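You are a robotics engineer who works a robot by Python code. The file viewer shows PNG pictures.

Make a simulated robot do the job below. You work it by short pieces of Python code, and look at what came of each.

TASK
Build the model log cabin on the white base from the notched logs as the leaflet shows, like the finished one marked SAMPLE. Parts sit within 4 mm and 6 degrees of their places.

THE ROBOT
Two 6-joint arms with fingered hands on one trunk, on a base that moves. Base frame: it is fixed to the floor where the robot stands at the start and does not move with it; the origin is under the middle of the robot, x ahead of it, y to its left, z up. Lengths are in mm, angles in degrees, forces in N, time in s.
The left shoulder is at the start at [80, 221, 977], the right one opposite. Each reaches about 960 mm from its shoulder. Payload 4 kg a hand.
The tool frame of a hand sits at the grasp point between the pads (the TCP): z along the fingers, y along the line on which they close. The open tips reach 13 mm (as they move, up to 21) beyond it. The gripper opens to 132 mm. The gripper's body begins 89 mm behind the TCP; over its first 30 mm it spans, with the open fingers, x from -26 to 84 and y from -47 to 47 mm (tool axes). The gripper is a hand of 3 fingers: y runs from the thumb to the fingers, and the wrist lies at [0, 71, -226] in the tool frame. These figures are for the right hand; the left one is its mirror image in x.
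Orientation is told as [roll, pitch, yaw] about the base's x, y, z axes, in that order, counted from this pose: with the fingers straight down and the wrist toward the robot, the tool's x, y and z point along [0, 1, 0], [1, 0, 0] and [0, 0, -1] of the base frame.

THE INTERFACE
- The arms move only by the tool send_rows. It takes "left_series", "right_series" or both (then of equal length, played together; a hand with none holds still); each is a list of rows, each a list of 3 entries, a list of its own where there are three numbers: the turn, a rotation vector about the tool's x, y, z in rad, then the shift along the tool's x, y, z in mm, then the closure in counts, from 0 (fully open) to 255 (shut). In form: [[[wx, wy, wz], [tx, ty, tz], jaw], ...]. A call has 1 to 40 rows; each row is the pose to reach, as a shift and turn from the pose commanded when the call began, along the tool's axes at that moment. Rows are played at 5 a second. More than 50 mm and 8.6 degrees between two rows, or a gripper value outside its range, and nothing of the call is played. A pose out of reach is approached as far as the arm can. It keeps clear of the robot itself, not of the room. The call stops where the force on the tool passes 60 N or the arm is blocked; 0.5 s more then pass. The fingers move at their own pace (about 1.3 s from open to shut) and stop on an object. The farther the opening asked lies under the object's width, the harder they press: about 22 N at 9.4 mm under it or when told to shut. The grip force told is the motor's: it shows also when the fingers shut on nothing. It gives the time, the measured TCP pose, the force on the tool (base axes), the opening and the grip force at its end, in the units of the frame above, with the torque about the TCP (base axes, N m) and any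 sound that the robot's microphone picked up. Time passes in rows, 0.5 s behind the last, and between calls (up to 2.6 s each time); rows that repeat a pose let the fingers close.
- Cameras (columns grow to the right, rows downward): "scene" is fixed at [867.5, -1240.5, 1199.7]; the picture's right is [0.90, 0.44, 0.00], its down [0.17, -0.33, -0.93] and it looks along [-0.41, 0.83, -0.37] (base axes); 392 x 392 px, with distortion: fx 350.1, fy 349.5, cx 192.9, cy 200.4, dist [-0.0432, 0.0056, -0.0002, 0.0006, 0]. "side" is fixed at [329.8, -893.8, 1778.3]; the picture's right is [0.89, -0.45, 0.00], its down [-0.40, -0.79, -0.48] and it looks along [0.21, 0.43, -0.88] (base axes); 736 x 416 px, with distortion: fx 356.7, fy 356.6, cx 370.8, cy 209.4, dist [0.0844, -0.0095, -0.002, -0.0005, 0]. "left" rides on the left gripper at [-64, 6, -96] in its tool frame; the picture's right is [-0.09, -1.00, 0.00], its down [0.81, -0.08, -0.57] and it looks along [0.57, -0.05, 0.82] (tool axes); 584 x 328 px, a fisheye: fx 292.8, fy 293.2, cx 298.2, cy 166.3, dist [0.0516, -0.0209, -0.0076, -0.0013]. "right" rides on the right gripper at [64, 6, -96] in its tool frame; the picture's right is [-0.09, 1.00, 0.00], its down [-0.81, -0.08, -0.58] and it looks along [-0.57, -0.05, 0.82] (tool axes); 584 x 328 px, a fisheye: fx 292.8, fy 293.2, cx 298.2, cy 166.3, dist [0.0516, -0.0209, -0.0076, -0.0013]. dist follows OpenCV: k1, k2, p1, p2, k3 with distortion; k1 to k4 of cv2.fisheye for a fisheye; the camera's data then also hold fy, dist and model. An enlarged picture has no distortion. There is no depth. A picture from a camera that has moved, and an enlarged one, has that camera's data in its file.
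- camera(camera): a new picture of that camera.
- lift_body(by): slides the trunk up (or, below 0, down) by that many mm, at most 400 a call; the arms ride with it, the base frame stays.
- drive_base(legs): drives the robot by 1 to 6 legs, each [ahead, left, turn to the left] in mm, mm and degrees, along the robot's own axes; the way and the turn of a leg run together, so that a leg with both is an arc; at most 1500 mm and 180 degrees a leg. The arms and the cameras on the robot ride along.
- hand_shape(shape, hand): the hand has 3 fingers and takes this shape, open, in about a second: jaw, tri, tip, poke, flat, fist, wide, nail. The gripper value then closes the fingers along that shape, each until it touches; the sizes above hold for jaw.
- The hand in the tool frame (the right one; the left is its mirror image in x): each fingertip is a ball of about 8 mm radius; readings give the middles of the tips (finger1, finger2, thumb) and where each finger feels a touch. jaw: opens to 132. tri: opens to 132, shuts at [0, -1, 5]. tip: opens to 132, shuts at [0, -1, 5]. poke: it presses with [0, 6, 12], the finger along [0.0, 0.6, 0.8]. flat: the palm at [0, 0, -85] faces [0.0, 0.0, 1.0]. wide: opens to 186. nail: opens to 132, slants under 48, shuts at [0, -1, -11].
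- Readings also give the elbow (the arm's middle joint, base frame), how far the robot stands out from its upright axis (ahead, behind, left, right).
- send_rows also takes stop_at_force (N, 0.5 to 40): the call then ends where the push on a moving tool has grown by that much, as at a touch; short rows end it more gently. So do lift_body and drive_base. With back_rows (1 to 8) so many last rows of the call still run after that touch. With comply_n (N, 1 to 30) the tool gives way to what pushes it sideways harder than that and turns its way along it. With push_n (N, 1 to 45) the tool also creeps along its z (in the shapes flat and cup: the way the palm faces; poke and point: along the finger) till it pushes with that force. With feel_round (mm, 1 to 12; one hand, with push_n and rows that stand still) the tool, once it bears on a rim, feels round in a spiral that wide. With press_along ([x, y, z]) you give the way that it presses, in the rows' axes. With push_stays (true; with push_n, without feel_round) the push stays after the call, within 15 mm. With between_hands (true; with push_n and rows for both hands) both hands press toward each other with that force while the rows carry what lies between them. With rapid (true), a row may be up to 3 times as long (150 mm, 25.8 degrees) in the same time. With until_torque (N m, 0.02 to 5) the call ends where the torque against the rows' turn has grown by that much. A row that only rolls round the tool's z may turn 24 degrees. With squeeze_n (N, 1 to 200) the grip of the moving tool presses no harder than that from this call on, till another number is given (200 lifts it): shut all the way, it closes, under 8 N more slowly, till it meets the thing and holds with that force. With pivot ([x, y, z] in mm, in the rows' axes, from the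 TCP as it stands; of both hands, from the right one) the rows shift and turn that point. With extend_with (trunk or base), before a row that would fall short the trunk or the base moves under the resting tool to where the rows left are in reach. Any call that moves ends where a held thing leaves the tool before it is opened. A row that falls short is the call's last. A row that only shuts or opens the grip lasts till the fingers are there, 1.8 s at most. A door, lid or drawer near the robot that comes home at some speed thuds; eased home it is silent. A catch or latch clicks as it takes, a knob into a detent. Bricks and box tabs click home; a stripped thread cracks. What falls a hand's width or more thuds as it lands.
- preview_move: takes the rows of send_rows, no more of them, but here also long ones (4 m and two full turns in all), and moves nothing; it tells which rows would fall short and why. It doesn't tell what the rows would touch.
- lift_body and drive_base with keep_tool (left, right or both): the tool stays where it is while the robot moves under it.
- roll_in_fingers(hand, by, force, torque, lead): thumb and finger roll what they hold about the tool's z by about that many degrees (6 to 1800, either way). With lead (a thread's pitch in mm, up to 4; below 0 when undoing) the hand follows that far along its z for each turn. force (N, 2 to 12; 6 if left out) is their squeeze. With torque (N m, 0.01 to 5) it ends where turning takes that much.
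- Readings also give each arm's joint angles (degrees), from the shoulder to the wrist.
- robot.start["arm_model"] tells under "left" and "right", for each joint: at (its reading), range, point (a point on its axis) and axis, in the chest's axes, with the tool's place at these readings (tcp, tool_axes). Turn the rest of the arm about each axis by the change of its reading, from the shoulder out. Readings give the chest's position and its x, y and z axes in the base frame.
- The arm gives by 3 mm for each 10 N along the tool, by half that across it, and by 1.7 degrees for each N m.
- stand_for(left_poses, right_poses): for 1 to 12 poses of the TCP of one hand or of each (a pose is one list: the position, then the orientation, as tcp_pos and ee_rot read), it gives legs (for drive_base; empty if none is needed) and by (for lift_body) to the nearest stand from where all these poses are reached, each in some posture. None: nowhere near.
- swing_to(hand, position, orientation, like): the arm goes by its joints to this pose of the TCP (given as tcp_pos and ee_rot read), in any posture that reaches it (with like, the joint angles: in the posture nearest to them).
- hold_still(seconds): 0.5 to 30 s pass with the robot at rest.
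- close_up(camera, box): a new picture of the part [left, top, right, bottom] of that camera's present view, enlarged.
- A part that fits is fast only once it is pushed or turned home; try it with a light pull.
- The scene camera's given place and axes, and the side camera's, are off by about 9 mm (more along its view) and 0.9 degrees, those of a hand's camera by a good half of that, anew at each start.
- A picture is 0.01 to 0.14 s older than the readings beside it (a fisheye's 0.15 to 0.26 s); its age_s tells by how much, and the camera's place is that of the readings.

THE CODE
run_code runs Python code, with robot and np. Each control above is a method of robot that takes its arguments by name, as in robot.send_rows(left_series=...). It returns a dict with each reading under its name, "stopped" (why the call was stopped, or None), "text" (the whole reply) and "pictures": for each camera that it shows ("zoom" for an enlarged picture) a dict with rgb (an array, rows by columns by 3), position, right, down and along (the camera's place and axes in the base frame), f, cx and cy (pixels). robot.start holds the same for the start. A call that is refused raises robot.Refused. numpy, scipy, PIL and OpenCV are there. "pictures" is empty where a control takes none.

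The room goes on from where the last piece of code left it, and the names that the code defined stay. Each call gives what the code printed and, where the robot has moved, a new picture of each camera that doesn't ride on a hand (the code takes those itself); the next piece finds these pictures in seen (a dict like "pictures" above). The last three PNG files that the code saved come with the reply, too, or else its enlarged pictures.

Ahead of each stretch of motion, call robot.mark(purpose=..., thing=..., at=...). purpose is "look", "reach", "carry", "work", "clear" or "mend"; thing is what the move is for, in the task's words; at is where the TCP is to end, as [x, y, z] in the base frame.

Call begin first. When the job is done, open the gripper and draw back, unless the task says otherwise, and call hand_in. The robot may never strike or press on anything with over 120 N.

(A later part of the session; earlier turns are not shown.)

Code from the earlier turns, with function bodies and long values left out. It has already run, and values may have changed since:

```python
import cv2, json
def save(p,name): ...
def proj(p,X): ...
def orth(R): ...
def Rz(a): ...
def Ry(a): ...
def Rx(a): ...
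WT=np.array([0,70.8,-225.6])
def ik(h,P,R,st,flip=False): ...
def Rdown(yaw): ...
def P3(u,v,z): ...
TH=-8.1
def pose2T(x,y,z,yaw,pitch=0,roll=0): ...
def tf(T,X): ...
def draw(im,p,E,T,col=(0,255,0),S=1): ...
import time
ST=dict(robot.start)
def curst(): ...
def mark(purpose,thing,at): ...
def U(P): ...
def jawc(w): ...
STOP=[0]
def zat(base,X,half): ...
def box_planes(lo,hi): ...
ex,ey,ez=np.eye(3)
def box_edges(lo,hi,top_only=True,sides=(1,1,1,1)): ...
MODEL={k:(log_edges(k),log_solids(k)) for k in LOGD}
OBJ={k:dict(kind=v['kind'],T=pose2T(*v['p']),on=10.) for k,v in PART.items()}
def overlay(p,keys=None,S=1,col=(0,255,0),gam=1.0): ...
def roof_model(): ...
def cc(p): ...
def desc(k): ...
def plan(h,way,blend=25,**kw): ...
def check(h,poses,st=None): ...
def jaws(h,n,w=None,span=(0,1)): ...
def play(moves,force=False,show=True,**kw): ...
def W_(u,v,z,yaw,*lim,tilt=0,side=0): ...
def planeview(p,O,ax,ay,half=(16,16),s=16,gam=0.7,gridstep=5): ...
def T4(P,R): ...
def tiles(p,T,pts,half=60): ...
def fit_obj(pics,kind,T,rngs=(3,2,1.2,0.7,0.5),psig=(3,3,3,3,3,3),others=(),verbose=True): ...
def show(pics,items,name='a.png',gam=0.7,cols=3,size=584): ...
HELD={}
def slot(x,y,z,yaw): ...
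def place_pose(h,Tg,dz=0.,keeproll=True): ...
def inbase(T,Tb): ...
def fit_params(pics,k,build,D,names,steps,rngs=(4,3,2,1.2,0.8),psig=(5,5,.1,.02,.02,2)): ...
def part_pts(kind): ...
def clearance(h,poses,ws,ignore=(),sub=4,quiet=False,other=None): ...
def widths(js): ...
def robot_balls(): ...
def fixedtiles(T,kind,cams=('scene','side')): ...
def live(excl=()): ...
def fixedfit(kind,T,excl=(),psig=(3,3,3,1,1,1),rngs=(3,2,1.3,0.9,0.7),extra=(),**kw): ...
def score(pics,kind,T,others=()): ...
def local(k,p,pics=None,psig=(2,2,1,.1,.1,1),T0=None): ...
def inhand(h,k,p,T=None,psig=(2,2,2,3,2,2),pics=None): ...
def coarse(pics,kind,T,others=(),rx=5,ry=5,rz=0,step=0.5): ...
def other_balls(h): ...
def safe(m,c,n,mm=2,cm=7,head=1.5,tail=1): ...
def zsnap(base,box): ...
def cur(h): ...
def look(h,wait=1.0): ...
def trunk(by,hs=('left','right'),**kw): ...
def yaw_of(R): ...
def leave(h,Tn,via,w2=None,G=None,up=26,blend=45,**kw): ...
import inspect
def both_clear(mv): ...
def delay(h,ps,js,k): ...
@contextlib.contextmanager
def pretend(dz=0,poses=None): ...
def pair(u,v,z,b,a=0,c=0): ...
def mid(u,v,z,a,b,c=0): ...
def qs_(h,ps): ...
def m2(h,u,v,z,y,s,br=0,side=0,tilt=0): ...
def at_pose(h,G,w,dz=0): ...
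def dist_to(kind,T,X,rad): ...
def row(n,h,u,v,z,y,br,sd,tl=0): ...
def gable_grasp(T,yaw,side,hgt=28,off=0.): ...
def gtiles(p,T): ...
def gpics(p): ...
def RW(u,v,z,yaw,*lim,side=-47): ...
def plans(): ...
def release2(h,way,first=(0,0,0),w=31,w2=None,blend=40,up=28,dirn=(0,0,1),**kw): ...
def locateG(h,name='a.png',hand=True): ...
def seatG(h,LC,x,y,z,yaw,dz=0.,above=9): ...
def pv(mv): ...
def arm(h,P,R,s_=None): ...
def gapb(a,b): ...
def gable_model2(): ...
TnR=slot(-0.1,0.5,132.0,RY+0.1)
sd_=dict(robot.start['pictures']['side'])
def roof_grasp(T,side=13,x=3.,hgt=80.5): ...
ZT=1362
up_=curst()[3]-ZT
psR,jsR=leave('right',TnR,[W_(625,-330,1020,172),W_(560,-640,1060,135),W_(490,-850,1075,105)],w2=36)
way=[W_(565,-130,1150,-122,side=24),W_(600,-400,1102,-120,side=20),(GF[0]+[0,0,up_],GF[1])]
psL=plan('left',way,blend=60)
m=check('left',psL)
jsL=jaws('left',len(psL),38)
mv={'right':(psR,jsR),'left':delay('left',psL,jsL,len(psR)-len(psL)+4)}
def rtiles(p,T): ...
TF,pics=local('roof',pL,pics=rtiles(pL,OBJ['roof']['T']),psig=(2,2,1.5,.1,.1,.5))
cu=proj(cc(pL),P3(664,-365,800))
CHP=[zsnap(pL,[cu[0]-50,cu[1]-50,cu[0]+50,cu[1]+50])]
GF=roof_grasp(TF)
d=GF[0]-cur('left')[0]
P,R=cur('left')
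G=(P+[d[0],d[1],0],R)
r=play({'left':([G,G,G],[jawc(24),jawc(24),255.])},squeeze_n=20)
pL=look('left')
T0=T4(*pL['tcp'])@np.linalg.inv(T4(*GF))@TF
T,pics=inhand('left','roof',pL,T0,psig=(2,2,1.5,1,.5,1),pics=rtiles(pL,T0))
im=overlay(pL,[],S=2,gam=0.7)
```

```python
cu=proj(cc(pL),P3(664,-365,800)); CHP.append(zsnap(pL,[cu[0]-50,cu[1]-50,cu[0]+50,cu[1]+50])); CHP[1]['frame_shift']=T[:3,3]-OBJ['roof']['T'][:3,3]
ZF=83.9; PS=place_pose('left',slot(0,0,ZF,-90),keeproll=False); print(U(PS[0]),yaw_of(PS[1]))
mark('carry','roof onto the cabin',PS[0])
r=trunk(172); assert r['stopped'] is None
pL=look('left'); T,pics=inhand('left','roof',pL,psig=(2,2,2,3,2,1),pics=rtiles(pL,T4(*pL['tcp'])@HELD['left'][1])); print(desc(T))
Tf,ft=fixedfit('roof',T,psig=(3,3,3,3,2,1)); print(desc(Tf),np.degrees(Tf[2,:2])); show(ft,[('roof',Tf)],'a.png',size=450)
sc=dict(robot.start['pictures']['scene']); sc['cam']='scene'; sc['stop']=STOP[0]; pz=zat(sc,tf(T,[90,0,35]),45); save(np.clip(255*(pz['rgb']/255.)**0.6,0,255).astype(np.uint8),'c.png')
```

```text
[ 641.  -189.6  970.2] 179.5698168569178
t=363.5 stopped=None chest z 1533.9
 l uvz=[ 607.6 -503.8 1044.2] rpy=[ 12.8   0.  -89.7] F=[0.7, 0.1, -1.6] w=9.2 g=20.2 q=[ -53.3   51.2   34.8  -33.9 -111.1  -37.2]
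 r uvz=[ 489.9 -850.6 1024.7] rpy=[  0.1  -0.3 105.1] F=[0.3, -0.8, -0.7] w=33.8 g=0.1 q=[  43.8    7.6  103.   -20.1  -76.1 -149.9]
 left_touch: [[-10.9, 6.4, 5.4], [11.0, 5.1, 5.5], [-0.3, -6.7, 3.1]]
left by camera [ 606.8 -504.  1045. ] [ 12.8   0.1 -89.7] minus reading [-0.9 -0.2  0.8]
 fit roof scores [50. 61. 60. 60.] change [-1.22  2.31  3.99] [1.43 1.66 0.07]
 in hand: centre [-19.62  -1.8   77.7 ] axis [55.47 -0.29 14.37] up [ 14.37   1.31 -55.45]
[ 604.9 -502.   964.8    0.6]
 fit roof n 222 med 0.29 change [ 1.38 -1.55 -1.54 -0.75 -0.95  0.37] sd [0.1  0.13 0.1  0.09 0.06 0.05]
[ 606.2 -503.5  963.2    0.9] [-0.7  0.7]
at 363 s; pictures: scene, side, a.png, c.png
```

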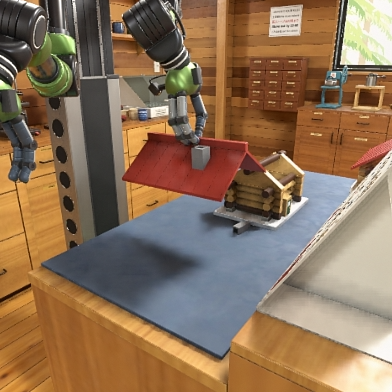

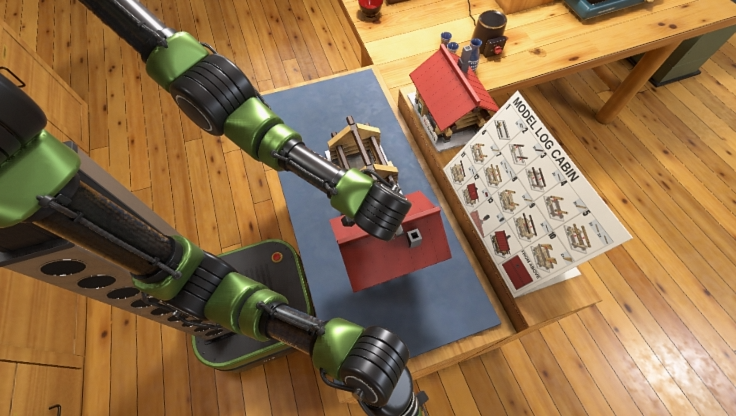

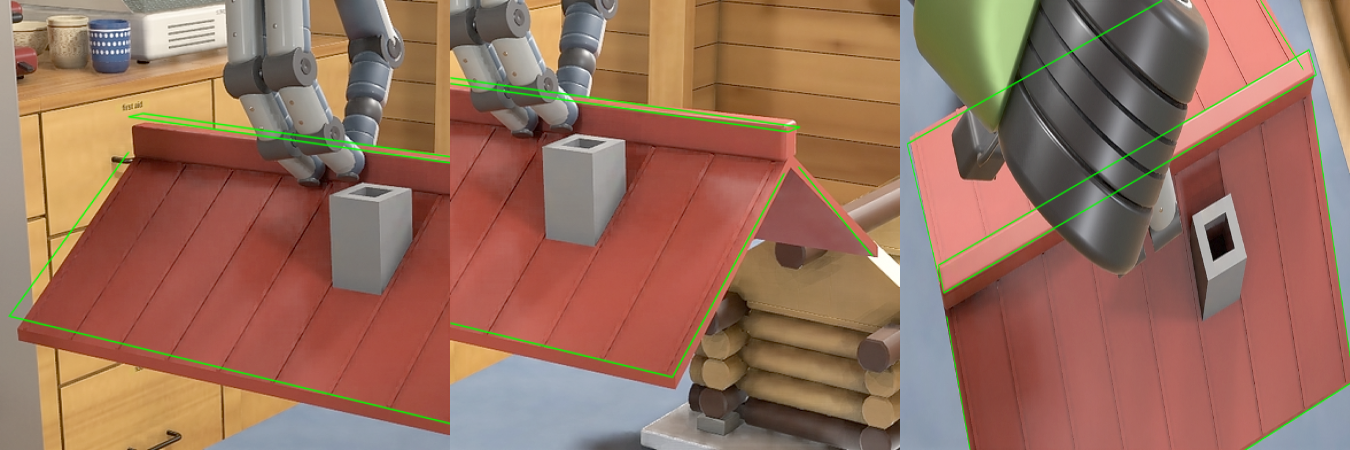

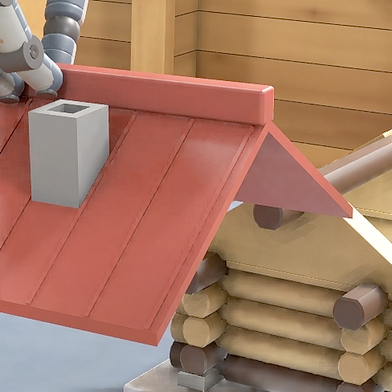

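```python
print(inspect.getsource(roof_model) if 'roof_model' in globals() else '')
Hn=np.eye(4); Hn[:3,:3]=np.array([[55.86,-0.21,12.75],[0,0,0],[12.75,-0.11,-55.86]]).T/57.3; Hn[:3,1]=np.cross(Hn[:3,2],Hn[:3,0]); Hn[:3,:3]=orth(Hn[:3,:3]); Hn[:3,3]=[-19.31,0.51,81.86]
def about(T,c,rx,ry,rz=0): 
    M=np.eye(4); M[:3,:3]=Rz(rz)@Ry(ry)@Rx(rx); M[:3,3]=np.array(c)-M[:3,:3]@np.array(c,float); return T@M
def multifit(pics,kind,T0,others=(),c=(0,0,80),rolls=(-2,0,2),pitches=(-2,-1,0,1,2),dzs=(0,),psig=(3,3,3,3,2,1),rngs=(2.5,1.5,1,0.7,0.6)):
    out=[]
    for a in rolls:
        for b in pitches:
            for dz in dzs:
                T=fit_obj(pics,kind,about(T0@pose2T(0,0,dz,0),c,a,b),rngs=rngs,psig=psig,others=others,verbose=False); out.append((score(pics,kind,T,others),T))
    out.sort(key=lambda x:-x[0]); print(' scores',np.round([o[0] for o in out[:8]])); return out[0][1]
def att(T): return np.r_[desc(T),np.degrees(np.arcsin(T[2,0])),np.degrees(np.arcsin(T[2,1]))]
Tn0=T4(*pL['tcp'])@Hn; print(att(Tn0)); ft=fixedtiles(Tn0,'roof')
Tf=multifit(ft,'roof',Tn0,live(),dzs=(0,-2)); print('fixed',att(Tf)); show(ft,[('roof',Tf)],'a.png',size=450)
pics=rtiles(pL,Tn0); Th=multifit(pics,'roof',Tn0); print('hand',att(Th))
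im=overlay(pL,[],S=2,gam=0.7); draw(im,cc(pL),MODEL['roof'][0],Th,(0,255,0),S=2); save(im,'c.png')
```

```text
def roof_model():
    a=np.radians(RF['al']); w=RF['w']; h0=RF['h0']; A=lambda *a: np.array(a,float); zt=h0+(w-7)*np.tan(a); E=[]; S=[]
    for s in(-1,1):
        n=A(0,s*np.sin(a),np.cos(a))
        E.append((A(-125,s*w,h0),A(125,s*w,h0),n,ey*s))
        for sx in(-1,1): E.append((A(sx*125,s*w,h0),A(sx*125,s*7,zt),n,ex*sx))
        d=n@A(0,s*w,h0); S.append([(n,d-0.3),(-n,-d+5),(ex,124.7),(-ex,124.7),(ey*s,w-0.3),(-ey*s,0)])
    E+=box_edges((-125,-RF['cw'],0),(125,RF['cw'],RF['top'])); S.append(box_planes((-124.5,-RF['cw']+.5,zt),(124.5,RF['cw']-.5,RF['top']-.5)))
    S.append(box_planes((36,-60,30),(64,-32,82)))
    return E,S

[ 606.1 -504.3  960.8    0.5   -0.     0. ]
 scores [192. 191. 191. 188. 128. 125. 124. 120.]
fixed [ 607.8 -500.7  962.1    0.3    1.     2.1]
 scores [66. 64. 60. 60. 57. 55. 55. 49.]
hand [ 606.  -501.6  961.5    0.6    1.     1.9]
at 363 s; pictures: a.png, c.png
```

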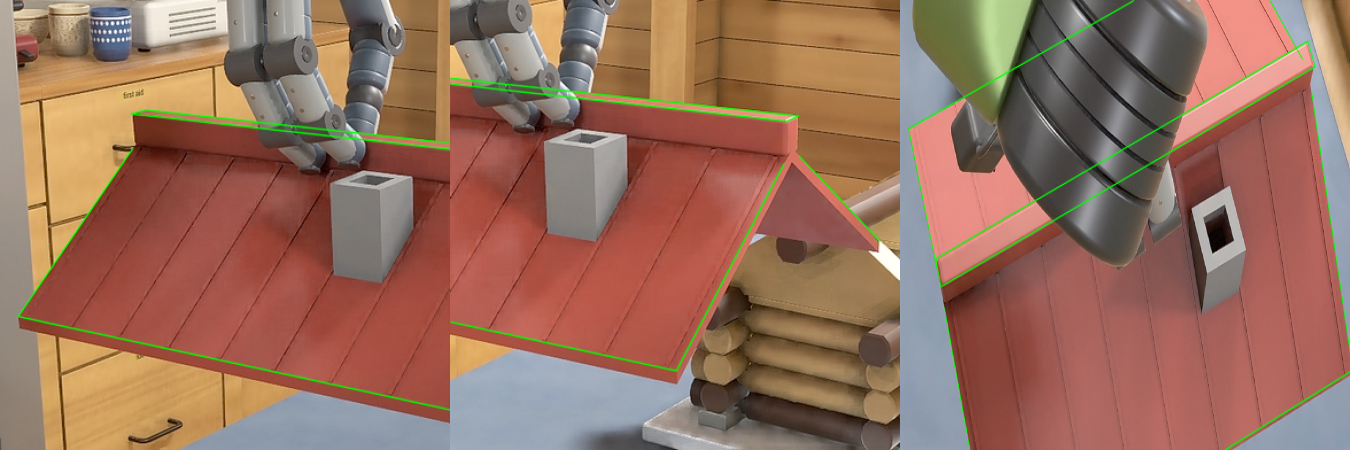

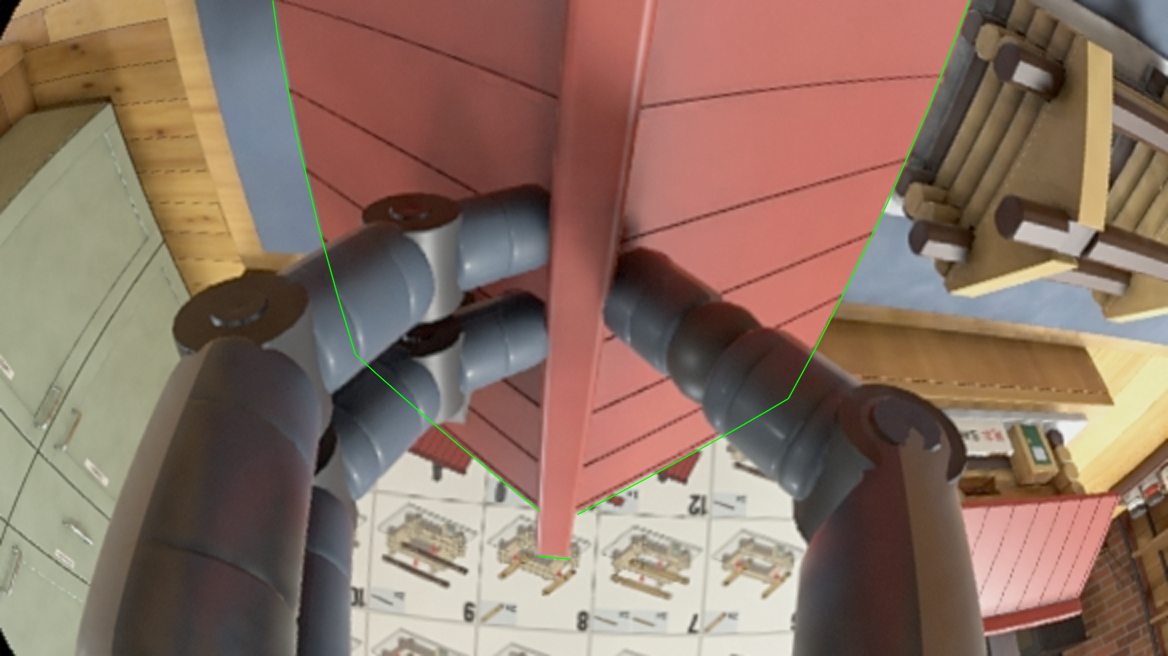

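```python
HELD['left']=('roof',np.linalg.inv(T4(*pL['tcp']))@Th)
def RP(x,y,z,yaw,*lim): return place_pose('left',slot(x,y,z,yaw),keeproll=False)+tuple(lim)
PS=RP(0,0.5,ZF,-90); z0=Th[2,3]-OBJ['base']['T'][2,3]
way=[RP(-22,-250,z0+1,-32),RP(-5,-110,z0+1,-76),RP(0,-8,z0-12,-90),RP(0,0.5,ZF+32,-90),RP(0,0.5,ZF+20,-90,12.)]
psL=plan('left',way,blend=40,vmax=38,wmax=6.5); m=check('left',psL); c=clearance('left',psL,12,other=other_balls('left')); print(qs_('left',psL)[:,[2,4,5]].T); safe(m,c,len(psL),cm=10)
mark('carry','roof onto the cabin',PS[0])
r=play({'left':(psL,jaws('left',len(psL)))}); assert r['stopped'] is None
def locateR(name='a.png',hand=True):
    p=look('left'); T0=T4(*p['tcp'])@HELD['left'][1]; Tb=OBJ['base']['T']; ft=fixedtiles(T0,'roof')
    Tf=multifit(ft,'roof',coarse(ft,'roof',T0,live(),3,3,2),live(),rolls=(-1.5,0,1.5),pitches=(-1,0,1),dzs=(0,)); print(' fixed cameras:',end=''); D=inbase(Tf,Tb); show(ft,[('roof',Tf)],name,size=450)
    Th=multifit(rtiles(p,T0),'roof',T0,rolls=(-1.5,0,1.5),pitches=(-1,0,1)); print(' hand camera (by readings):',end=''); D1=inbase(Th,Tb)
    Tn=Th.copy(); Tn=about(Th,(0,0,80),0,0); M=Tf[:3,:3]@Th[:3,:3].T; g=tf(Th,[0,0,80]); Tn[:3,:3]=Tf[:3,:3]; Tn[:3,3]=g+M@(Th[:3,3]-g); HELD['left']=('roof',np.linalg.inv(T4(*p['tcp']))@Tn)
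    return dict(p=p,T=Tn,D=D,D1=D1,gap=0,Tb=Tn@np.linalg.inv(D))
LC=locateR()
```

```text
left: 21 rows, min margin 5.3 at row 1, last 8.5, min elbow 32, max joint step 12
 clear: held-G1_ 14.4@9.2, held-G2_ 18.3@21.0, held-DX3_ 19.6@11.2, held-LS3_ 25.0@21.0, held-LS4_ 25.0@21.0
[[  32   38   46   54   61   66   72   77   82   87   90   93   96   98  100  101   99   97   97   96   96]
 [-109 -110 -109 -108 -105 -102  -99  -95  -92  -88  -84  -81  -78  -75  -72  -70  -67  -66  -65  -64  -64]
 [ -38  -42  -49  -58  -65  -73  -80  -88  -96 -103 -111 -120 -128 -138 -150 -160 -163 -163 -163 -163 -163]]
t=368.2 stopped=None chest z 1535.1
 l uvz=[ 641.9 -190.9  989.8] rpy=[ 11.7  -1.6 179.5] F=[-0.5, -0.3, -1.0] w=9.1 g=19.9 q=[ -13.     6.8   97.3    1.4  -64.2 -163.5]
 left_touch: [[-11.0, 6.2, 4.1], [12.4, 6.9, 5.5], [0.9, -6.0, 2.9]]
 left joints allow a turn about the tool's z of: [0.0, -100.0]
left by camera [ 640.9 -190.7  989.7] [ 11.8  -1.6 179.5] minus reading [-1.   0.2 -0.1]
 scores [196. 193. 192. 174. 161. 154. 130. 126.]
 fixed cameras: in base frame [  2.11   0.48 103.86] yaw -90.39 pitch -0.52 roll 1.66
 scores [59. 59. 58. 58. 58. 55. 51. 47.]
 hand camera (by readings): in base frame [  1.72  -8.32 105.44] yaw -90.19 pitch -4.09 roll 1.03
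at 368 s; pictures: scene, side, a.png
```

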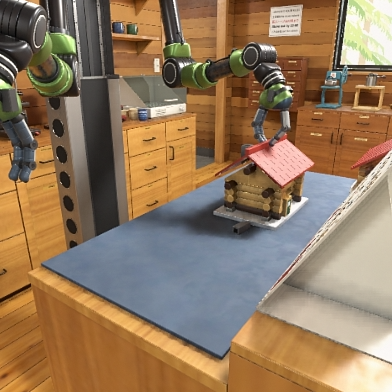

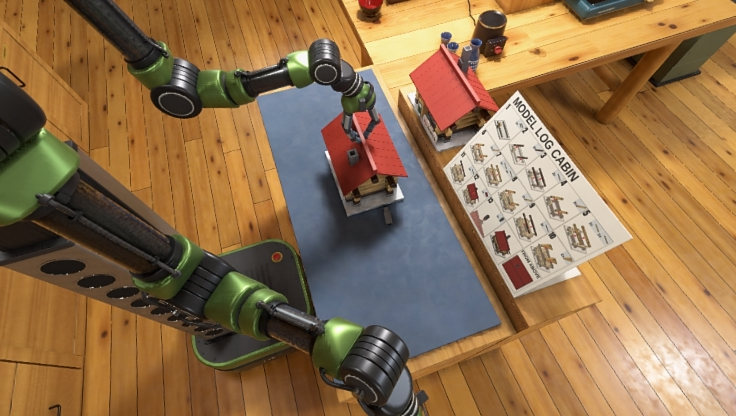

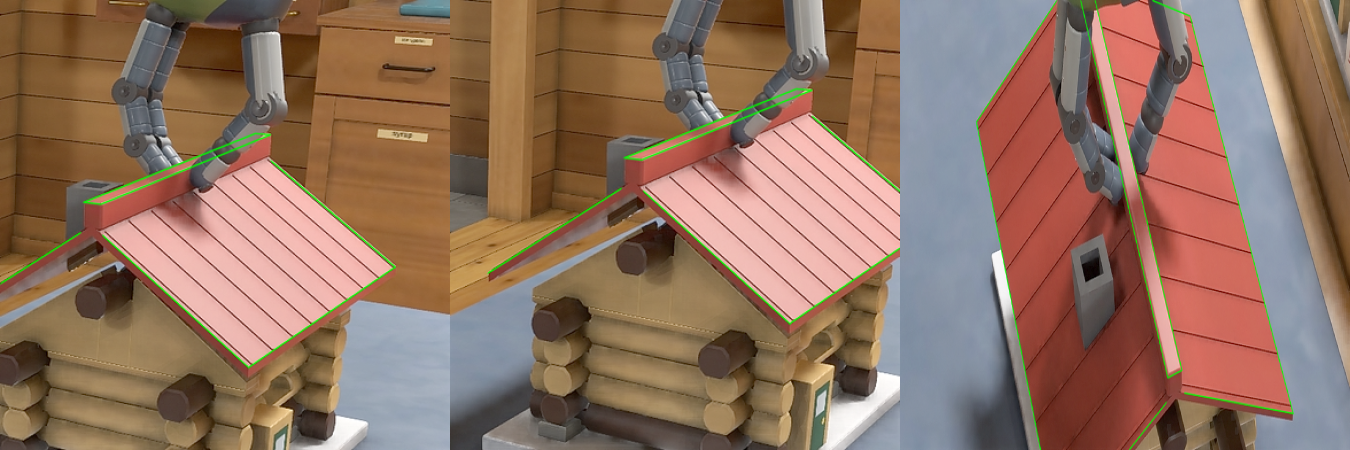

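```python
Tb=OBJ['base']['T']; p=LC['p']; Tf=Tb@LC['D']; g=T4(*p['tcp'])
HELD['left']=('roof',np.linalg.inv(g)@Tf); LC['Tb']=Tb; LC['T']=Tf; print(HELD['left'][1][:3,3])
pz=zat(sc,tf(Tf,[100,-15,45]),22); a=np.clip(255*(pz['rgb']/255.)**0.55,0,255).astype(np.uint8); save(cv2.resize(a,None,fx=2.2,fy=2.2,interpolation=cv2.INTER_CUBIC),'a.png')
```

```text
[-19.2  -4.1  81.3]
at 368 s; pictures: a.png
```

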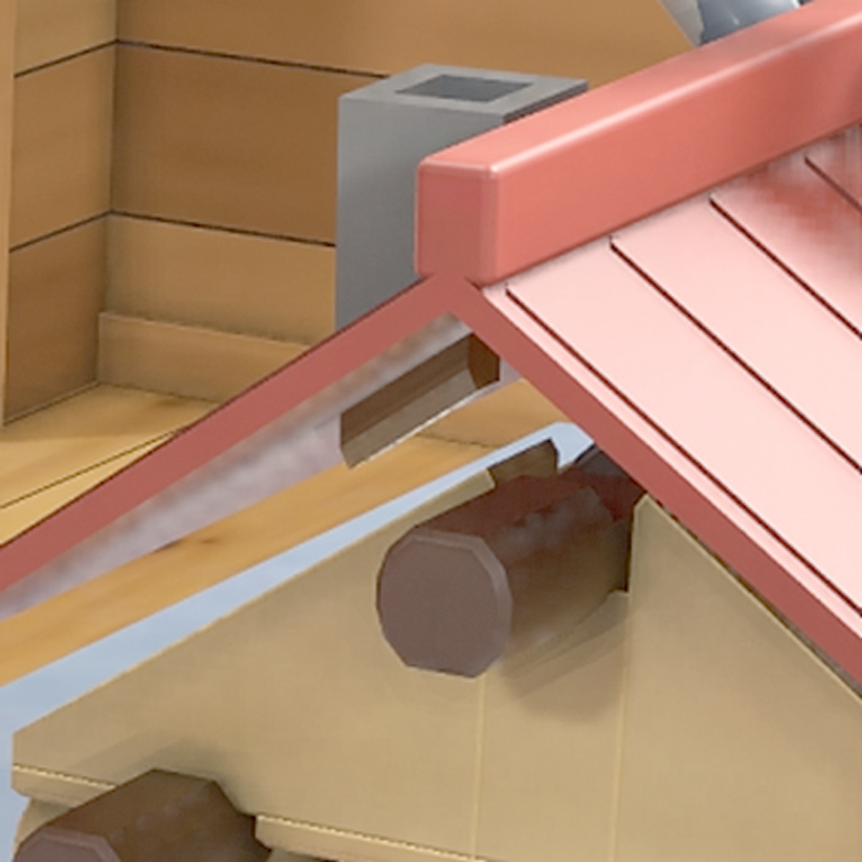

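```python
mL=seatG('left',LC,0.3,0.6,ZF-0.3,-90,above=12)
mark('carry','roof onto the cabin',PS[0])
r=play({'left':mL},stop_at_force=5)
def roofnow(name='a.png',T0=None):
    T0=slot(0,0.5,ZF,-90) if T0 is None else T0; ft=fixedtiles(T0,'roof'); oth=live(['roof_'])
    Tf=multifit(ft,'roof',coarse(ft,'roof',T0,oth,3,3,3),oth,rolls=(-1.5,0,1.5),pitches=(-1,0,1)); D=inbase(Tf,OBJ['base']['T']); show(ft,[('roof',Tf)],name,size=450); return Tf
time.sleep(1); Tf=roofnow()
pz=zat(sc,tf(Tf,[110,0,30]),40); save(cv2.resize(np.clip(255*(pz['rgb']/255.)**0.6,0,255).astype(np.uint8),None,fx=2,fy=2,interpolation=cv2.INTER_CUBIC),'c.png')
```

```text
left: 8 rows, min margin 8.6 at row 7, last 8.6, min elbow 92, max joint step 1
goal [ 641.5 -189.8  969.5] turn 1.8
t=370.8 stopped=None chest z 1535.1
 l uvz=[ 642.9 -189.1  970. ] rpy=[ 12.2  -3.3 180. ] F=[-0.2, -0.5, -1.2] w=9.2 g=20.0 q=[ -12.5    7.6   93.3    2.1  -62.6 -163.4]
 left_touch: [[-10.9, 6.3, 3.8], [12.5, 5.5, 5.9], [0.2, -6.1, 3.5]]
 left joints allow a turn about the tool's z of: [0.0, -100.0]
 scores [195. 195. 191. 191. 190. 190. 146. 128.]
 in base frame [ 0.76  1.52 84.33] yaw -89.88 pitch -0.13 roll -0.11
at 371 s; pictures: scene, side, a.png, c.png
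```

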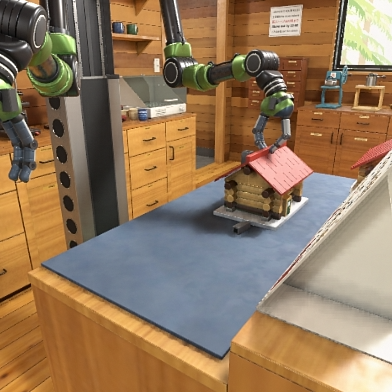

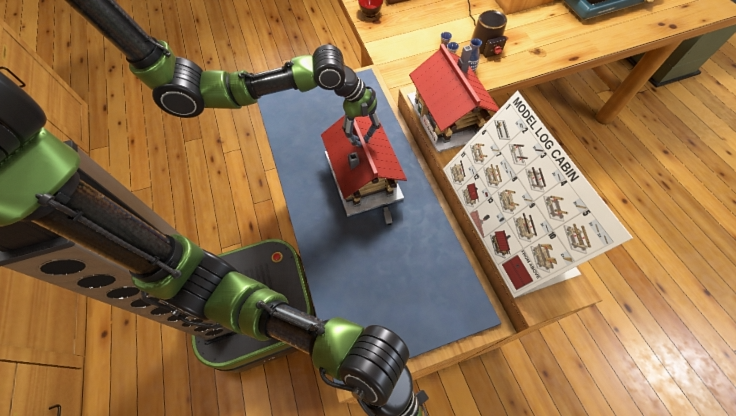

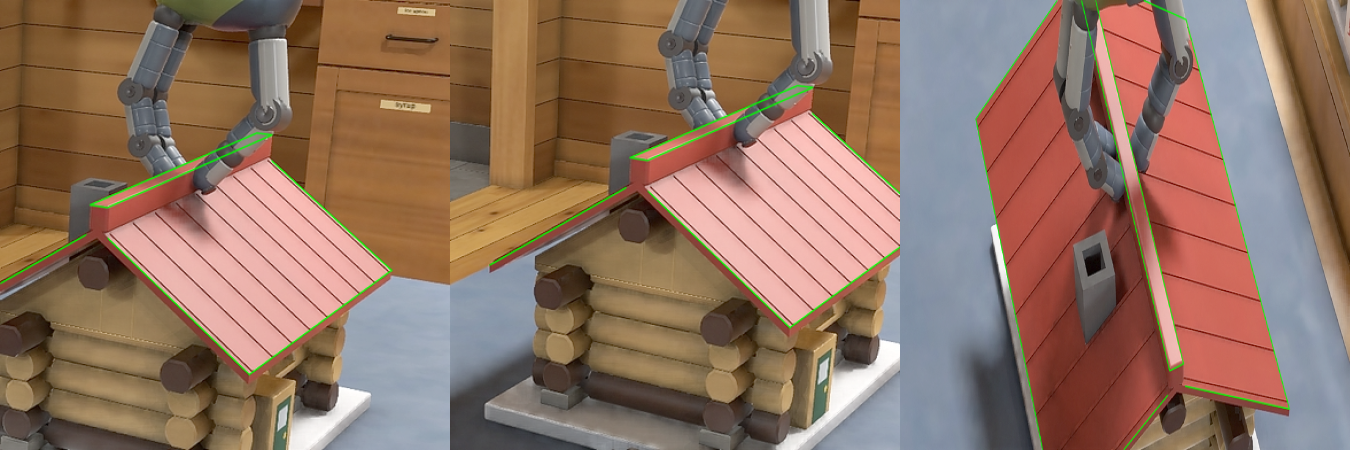

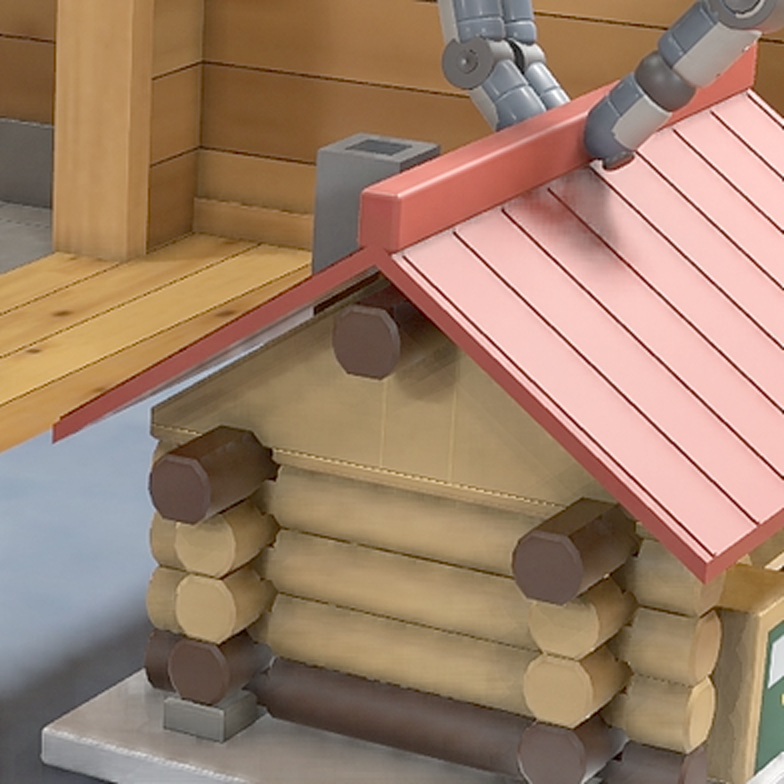

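```python
P,R=cur('left'); d=P3(-0.4,-0.8,0)
ps=[(P+d*0.7+[0,0,-0.6],R),(P+d+[0,0,-1.6],R),(P+d+[0,0,-2.6],R),(P+d+[0,0,-3.4],R),(P+d+[0,0,-4.1],R)]
mark('carry','roof onto the cabin',ps[-1][0])
r=play({'left':(ps,jaws('left',len(ps)))},stop_at_force=3)
time.sleep(1); Tf=roofnow(T0=slot(0,0.7,81,-90))
pz=zat(sc,tf(Tf,[110,0,30]),40); save(cv2.resize(np.clip(255*(pz['rgb']/255.)**0.6,0,255).astype(np.uint8),None,fx=2,fy=2,interpolation=cv2.INTER_CUBIC),'c.png')
```

```text
t=372.2 stopped=None chest z 1535.2
 l uvz=[ 643.1 -189.7  966.2] rpy=[ 12.2  -3.3 180. ] F=[-0.5, -0.1, 0.4] w=9.6 g=20.3 q=[ -12.7    7.7   92.6    2.   -61.9 -163.2]
 left_touch: [[-10.1, 5.6, 3.7], [11.4, 5.2, 4.9], [0.4, -6.1, 1.7]]
 left joints allow a turn about the tool's z of: [0.0, -100.0]
 scores [197. 197. 195. 195. 193. 168. 148. 138.]
 in base frame [ 0.75  0.3  80.65] yaw -90.16 pitch -0.27 roll -0.3
at 372 s; pictures: scene, side, a.png, c.png
```

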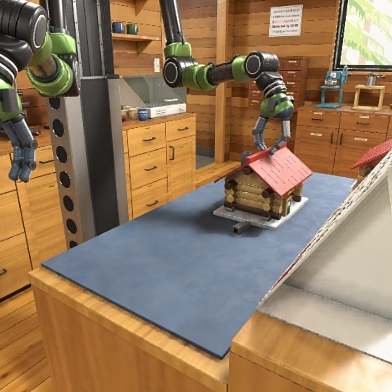

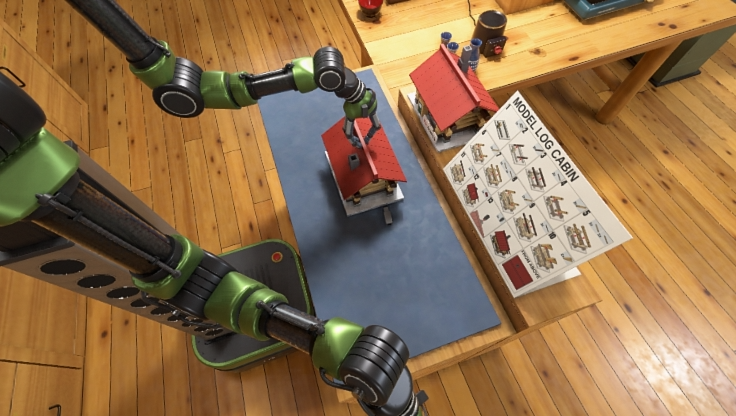

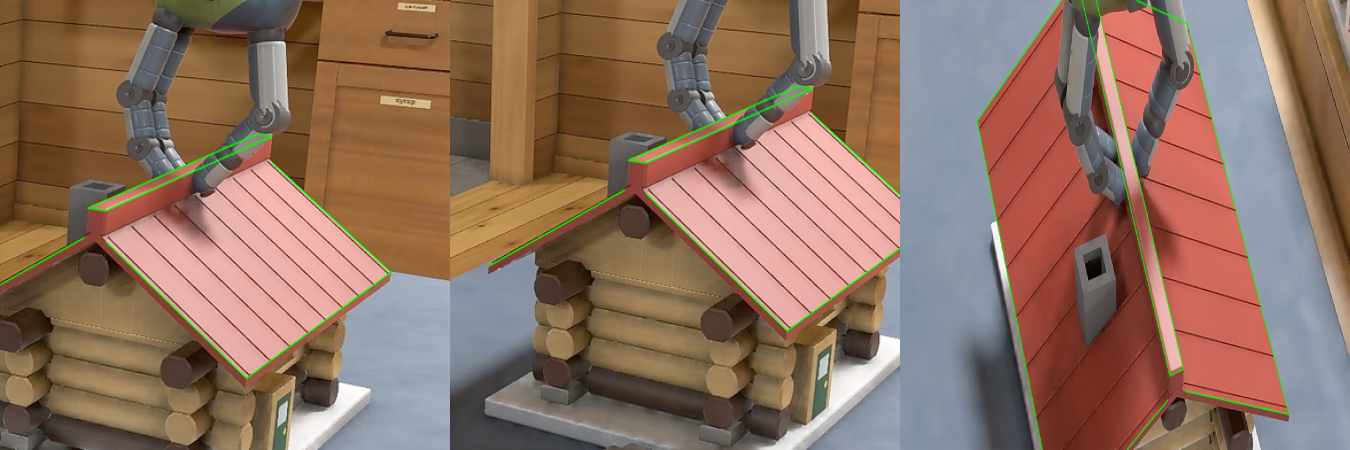

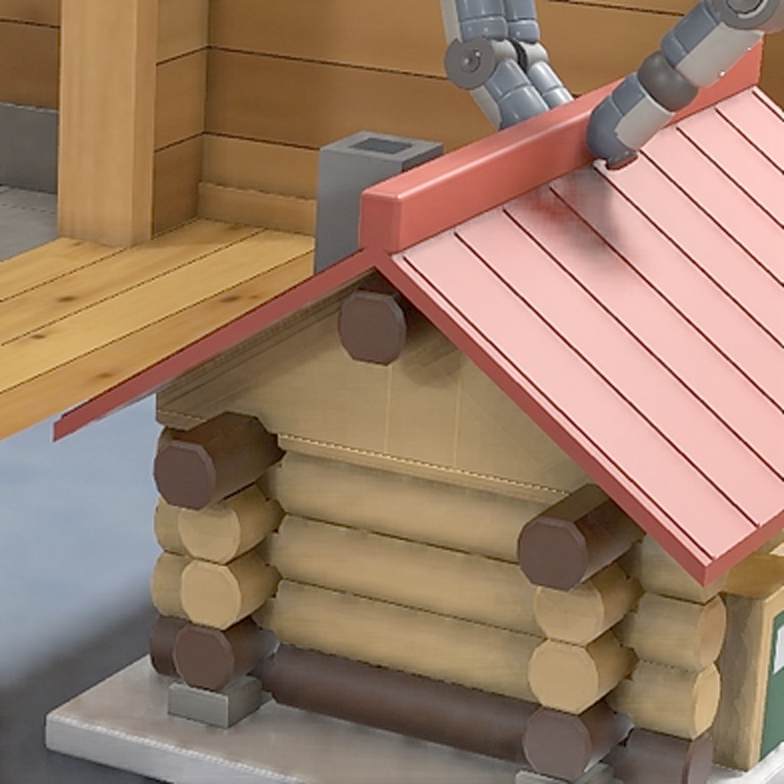

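```python
TnF=slot(0.6,0.3,80.6,-90.1)
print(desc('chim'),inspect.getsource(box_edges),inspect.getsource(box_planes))
CH=dict(a=11.,L=20.,b=7.,l=17.)
def chim_model():
    a,L,b,l=CH['a'],CH['L'],CH['b'],CH['l']; A=lambda *x: np.array(x,float); E=[]
    def bx(x0,x1,h,ends):
        for sy in(-1,1):
            for sz in(-1,1): E.append((A(x0,sy*h,sz*h),A(x1,sy*h,sz*h),ey*sy,ez*sz))
        for x,s in ends:
            for q in(-1,1): E.append((A(x,-h,q*h),A(x,h,q*h),ex*s,ez*q)); E.append((A(x,q*h,-h),A(x,q*h,h),ex*s,ey*q))
    bx(-L,L,a,((-L,-1),(L,1))); bx(L,L+l-1,b,((L+l,1),))
    return E,[box_planes((-L+.3,-a+.3,-a+.3),(L-.3,a-.3,a-.3)),box_planes((L-1,-b+.3,-b+.3),(L+l-.3,b-.3,b-.3))]
MODEL['chim']=chim_model(); a0=desc('chim'); OBJ['chim']['T']=T4(P3(a0[0]-1,a0[1]-8,790.2+11),Rz(83+TH))
X=OBJ['chim']['T'][:3,3]; CF=[zat(sc,X,33),zat(sd_,X,62)]
for q in CF: q['balls']=robot_balls(); q['tips']=None
def crop(q,X,hf=90):
    im=np.clip(255*(q['rgb']/255.)**0.55,0,255).astype(np.uint8); S=3; im=cv2.resize(im,None,fx=S,fy=S,interpolation=cv2.INTER_CUBIC); draw(im,cc(q),MODEL['chim'][0],X,(0,255,0),S=S)
    u,v=(proj(cc(q),tf(X,[8,0,0]))*S).astype(int); hf*=S; im=np.pad(im,((hf,hf),(hf,hf),(0,0))); return cv2.resize(im[v:v+2*hf,u:u+2*hf],(450,450),interpolation=cv2.INTER_AREA)
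def showchim(T,name='a.png'):
    ims=[crop(q,T,90) for q in CF]
    for q in CHP: Tq=T.copy(); Tq[:3,3]+=q['frame_shift']; ims.append(crop(q,Tq,210))
    save(np.hstack(ims),name)
showchim(OBJ['chim']['T'])
```

```text
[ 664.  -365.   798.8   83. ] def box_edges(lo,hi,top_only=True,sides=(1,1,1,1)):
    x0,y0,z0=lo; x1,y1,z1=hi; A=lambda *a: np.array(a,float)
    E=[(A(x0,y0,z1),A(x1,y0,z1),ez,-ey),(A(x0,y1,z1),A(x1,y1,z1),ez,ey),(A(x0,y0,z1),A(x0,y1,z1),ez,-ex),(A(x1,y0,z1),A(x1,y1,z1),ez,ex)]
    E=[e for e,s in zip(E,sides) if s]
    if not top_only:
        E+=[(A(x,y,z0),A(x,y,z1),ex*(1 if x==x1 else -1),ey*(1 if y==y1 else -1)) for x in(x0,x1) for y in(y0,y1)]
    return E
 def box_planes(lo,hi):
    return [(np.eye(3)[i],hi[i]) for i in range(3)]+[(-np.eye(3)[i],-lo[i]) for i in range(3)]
at 372 s; pictures: a.png
```

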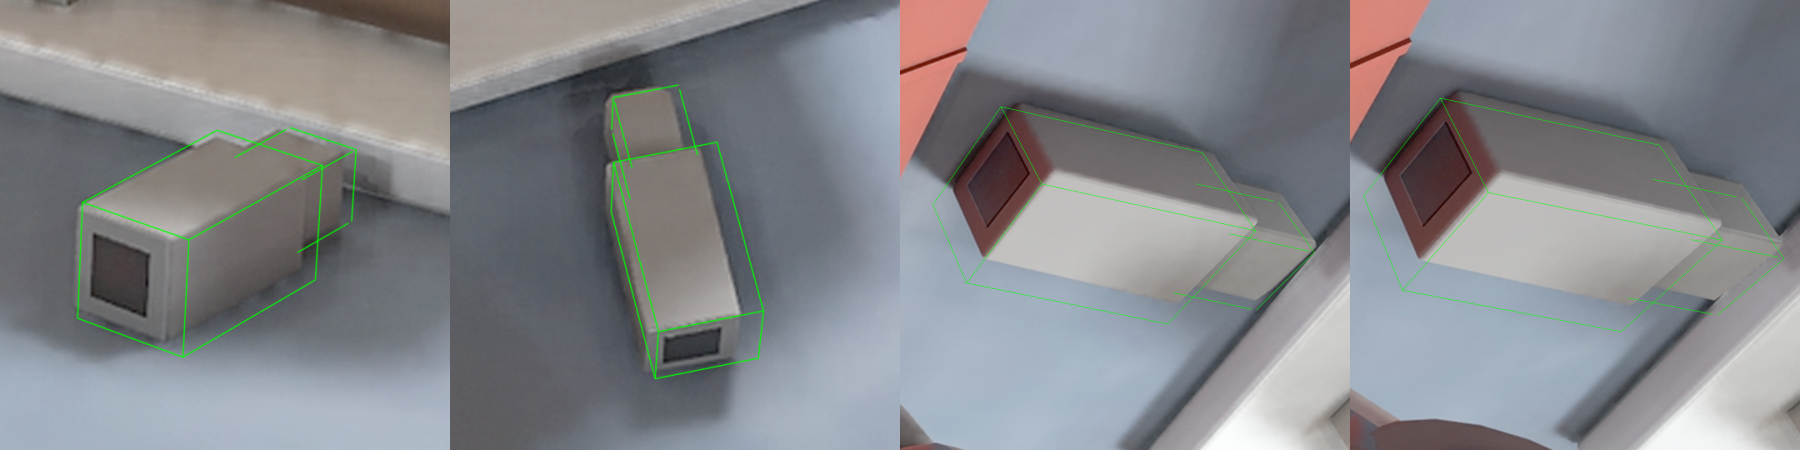

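```python
CH.update(a=10.,L=20.,b=7.,l=16.); MODEL['chim']=chim_model(); OBJ['chim']['T']=T4(P3(660.5,-372.5,800.2),Rz(83+TH))
CHQ=[]
for q in CHP:
    q2=dict(q); q2['position']=np.array(q['position'])-q['frame_shift']; q2['frame_shift']=np.zeros(3); CHQ.append(q2)
OBJ['roof_']=dict(kind='roof',T=TnF,on=None,skip=True)
fit_params(CF+CHQ,'chim',chim_model,CH,['a','L','b','l'],[1,1,1,1],rngs=(2.5,2,1.5,1,0.7),psig=(3,3,1,.02,.02,2))
showchim(OBJ['chim']['T'])
# socket, in the roof's frame
pz=zat(sd_,tf(Tf,[48,-42,80]),62); pz2=zat(sc,tf(Tf,[48,-42,80]),33)
ims=[planeview(q,tf(Tf,[48,-44,z]),Tf[:3,0],Tf[:3,1],half=(22,22),s=12,gridstep=5) for z in(81,) for q in(pz,pz2)]
save(np.hstack(ims),'c.png')
```

```text
chim [ 660.4 -371.7  800.4   81.6] {'a': np.float64(9.8), 'L': np.float64(19.7), 'b': np.float64(6.9), 'l': np.float64(15.4)} med px 0.52
at 372 s; pictures: a.png, c.png
```

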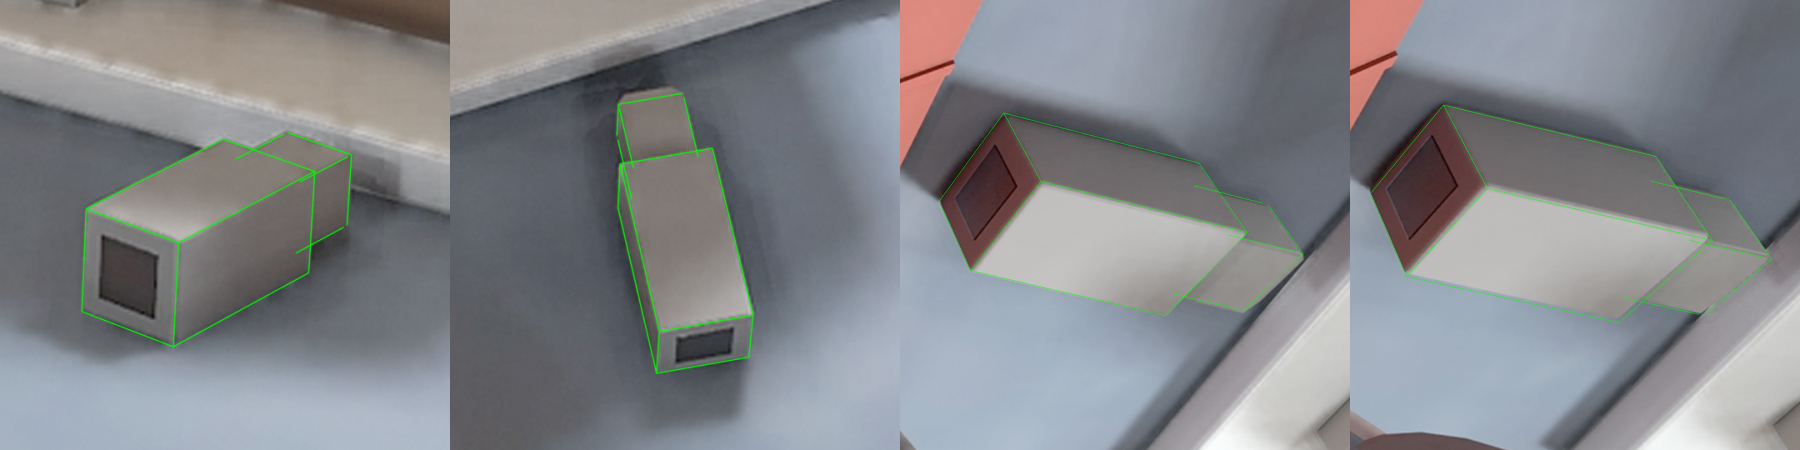

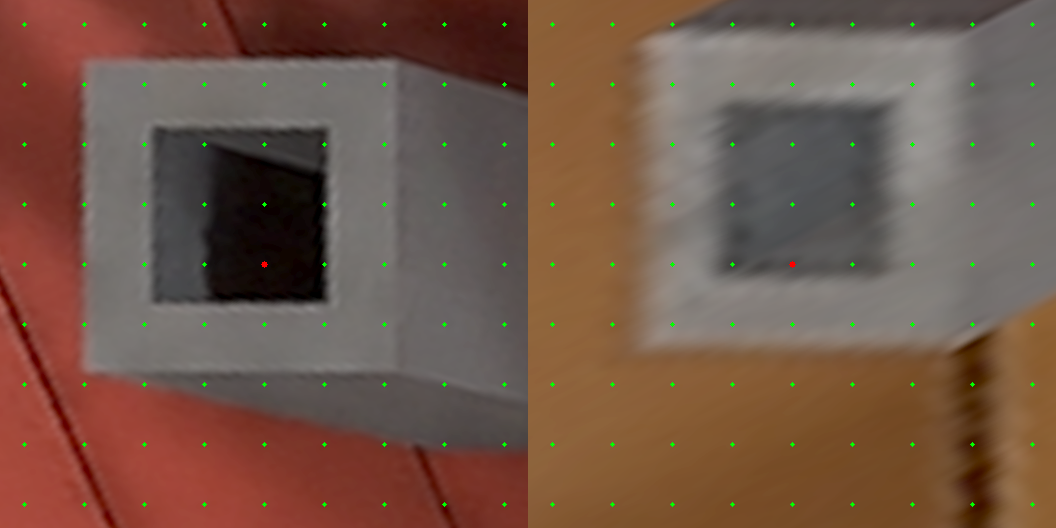

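```python
CH.update(a=9.9,L=19.8,b=6.9,l=15.5); MODEL['chim']=chim_model()
E,S=roof_model(); S=S[:-1]; A=lambda *x: np.array(x,float)
def sock_edges(cx,cy,zt,zb):
    E=box_edges((cx-13,cy-13,zb),(cx+13,cy+13,zt),top_only=False); h=7.3
    E+=[(A(cx-h,cy+s*h,zt),A(cx+h,cy+s*h,zt),ez,-ey*s) for s in(-1,1)]+[(A(cx+s*h,cy-h,zt),A(cx+s*h,cy+h,zt),ez,-ex*s) for s in(-1,1)]
    return E
MODEL['roof']=(E+sock_edges(45.1,-39.9,80,58),S+[box_planes((32.4,-52.6,35),(57.8,-27.2,79.7))])
MODEL['sock']=(sock_edges(0,0,0,-20),[box_planes((-12.7,-12.7,-40),(12.7,12.7,-0.3))])
_pp=part_pts
def part_pts(kind):
    if kind=='chim': return np.array([(x,y,z,0.5) for x in(-20,0,20) for y in(-10,10) for z in(-10,10)]+[(38,y,z,0.5) for y in(-5,5) for z in(-5,5)])
    return _pp(kind)
def chim_grasp(T,th=18,x=-3.,hgt=12.4):
    a=desc(T)[3]+90; R=Rdown(a+TH)@Ry(-th); return tf(T,[x,0,hgt-10])-R[:,2]*5.2+R[:,1]*0.3,R
GC=chim_grasp(OBJ['chim']['T']); HC=np.linalg.inv(T4(*GC))@OBJ['chim']['T']; print(U(GC[0]),yaw_of(GC[1]),U(GC[1]@WT))
def chim_slot(Troof,k,up=0.):
    M=np.eye(4); M[:3,:3]=Rz(90*k)@Ry(90); M[:3,3]=[45.1,-39.9,80+19.8+up]; return Troof@M
st=curst()
for zc in(1380,1410,1440,1460):
    s_=st[:3]+(zc,); r_=ik('left',*GC,s_); print(zc,'pick',r_ and r_[0].round())
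    for k in range(4):
        Tt=chim_slot(TnF,k,25)@np.linalg.inv(HC); r_=ik('left',Tt[:3,3],Tt[:3,:3],s_); print('    ',k,U(Tt[:3,:3]@WT),r_ and r_[0].round())
```

```text
[ 659.4 -376.2  807.7] 171.5553296168777 [-80.3 -58.6 214.6]
1380 pick [ -43.   32.   54.  -38.  -63. -142.]
     0 [  69.6 -215.    69.7] [ -39.   56.   20.  -21. -151.   57.]
     1 [215.   69.6  69.6] None
     2 [-69.5 215.   69.6] [   5.    0.  109.   63.  -63. -162.]
     3 [-215.   -69.5   69.8] [-50.  -6. 115. -77. -95. -31.]
1410 pick [ -43.   34.   46.  -41.  -58. -137.]
     0 [  69.6 -215.    69.7] None
     1 [215.   69.6  69.6] None
     2 [-69.5 215.   69.6] [   5.   -1.  105.   65.  -61. -167.]
     3 [-215.   -69.5   69.8] [-50.  -6. 111. -77. -94. -26.]
1440 pick [ -43.   37.   34.  -44.  -53. -131.]
     0 [  69.6 -215.    69.7] None
     1 [215.   69.6  69.6] None
     2 [-69.5 215.   69.6] [   5.   -1.  100.   68.  -59. -172.]
     3 [-215.   -69.5   69.8] [-50.  -7. 106. -76. -92. -21.]
1460 pick [ -43.   43.   20.  -50.  -47. -122.]
     0 [  69.6 -215.    69.7] None
     1 [215.   69.6  69.6] None
     2 [-69.5 215.   69.6] [   5.   -1.   97.   70.  -58. -176.]
     3 [-215.   -69.5   69.8] [-50.  -7. 103. -76. -92. -18.]
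at 372 s; pictures: none, as the robot has not moved
```

```python
HELD.pop('left'); OBJ['roof_']['T']=TnF
up_=curst()[3]-1420; HV=GC[0]-GC[1][:,2]*28
psL,jsL=release2('left',[W_(648,-300,1012,-184,side=-2),(HV+P3(0,-8,up_+40),GC[1]),(HV+[0,0,up_],GC[1],20.)],w=30,w2=34,up=28); m=check('left',psL); c=clearance('left',psL,widths(jsL),other=other_balls('left')); safe(m,c,len(psL),head=5)
with pretend(0,{'left':(HV+[0,0,up_],GC[1])}): c=clearance('left',[(HV+[0,0,up_/2],GC[1]),(HV,GC[1]),GC],[34,34,30])
assert c[0][1][0]>3
mark('reach','chimney',GC[0])
r=play({'left':(psL,jsL)}); assert r['stopped'] is None
r=trunk(-up_); assert r['stopped'] is None
pL=look('left'); T0=OBJ['chim']['T']
def ctiles(p,T): 
    q=zat(p,tf(T,[6,0,0]),80); return [q]
TC,pics=local('chim',pL,pics=ctiles(pL,T0),psig=(2,2,1.5,.1,.1,1)); print(desc(TC)); show(pics,[('chim',TC)],'c.png',size=450)
Tf=roofnow(T0=TnF)
```

```text
left: 15 rows, min margin 8.7 at row 0, last 33.3, min elbow 49, max joint step 13
 clear: hand-roof_ 6.3@0.0, hand-DX3_ 14.0@0.0
 clear: hand-chim 5.1@3.0, hand-DX3_ 17.4@3.0, hand-roof_ 18.1@3.0
t=376.5 stopped=None chest z 1535.7
 l uvz=[ 657.4 -385.9  949.5] rpy=[-17.5  -0.2 171.2] F=[0.6, 0.0, -0.5] w=32.5 g=0.0 q=[ -43.7   32.4   52.   -38.8  -62.2 -139.9]
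 left joints allow a turn about the tool's z of: [20.0, -40.0]
t=378.5 stopped=None chest z 1419.8
 l uvz=[ 658.8 -385.   835.6] rpy=[-17.8   0.  171.3] F=[-0.8, 0.1, -0.8] w=32.5 g=0.0 q=[ -43.8   32.4   52.   -39.3  -62.3 -139.7]
 r uvz=[ 489.2 -850.4  911.9] rpy=[  0.1  -0.3 105.1] F=[1.0, -0.4, -0.1] w=33.8 g=0.0 q=[  43.9    7.7  103.1  -20.1  -76.2 -150. ]
left by camera [ 657.8 -384.6  835. ] [-17.8   0.1 171.3] minus reading [-1.   0.4 -0.6]
 fit chim scores [27. 29. 18. 16.] change [ 0.92 -1.07 -0.64] [-0.   -0.01 -0.16]
[ 661.6 -370.9  799.7   81.4]
 scores [328. 327. 327. 327. 319. 318. 316. 297.]
 in base frame [ 0.19 -0.01 79.91] yaw -89.93 pitch -0.07 roll 0.16
at 379 s; pictures: scene, side, c.png, a.png
```

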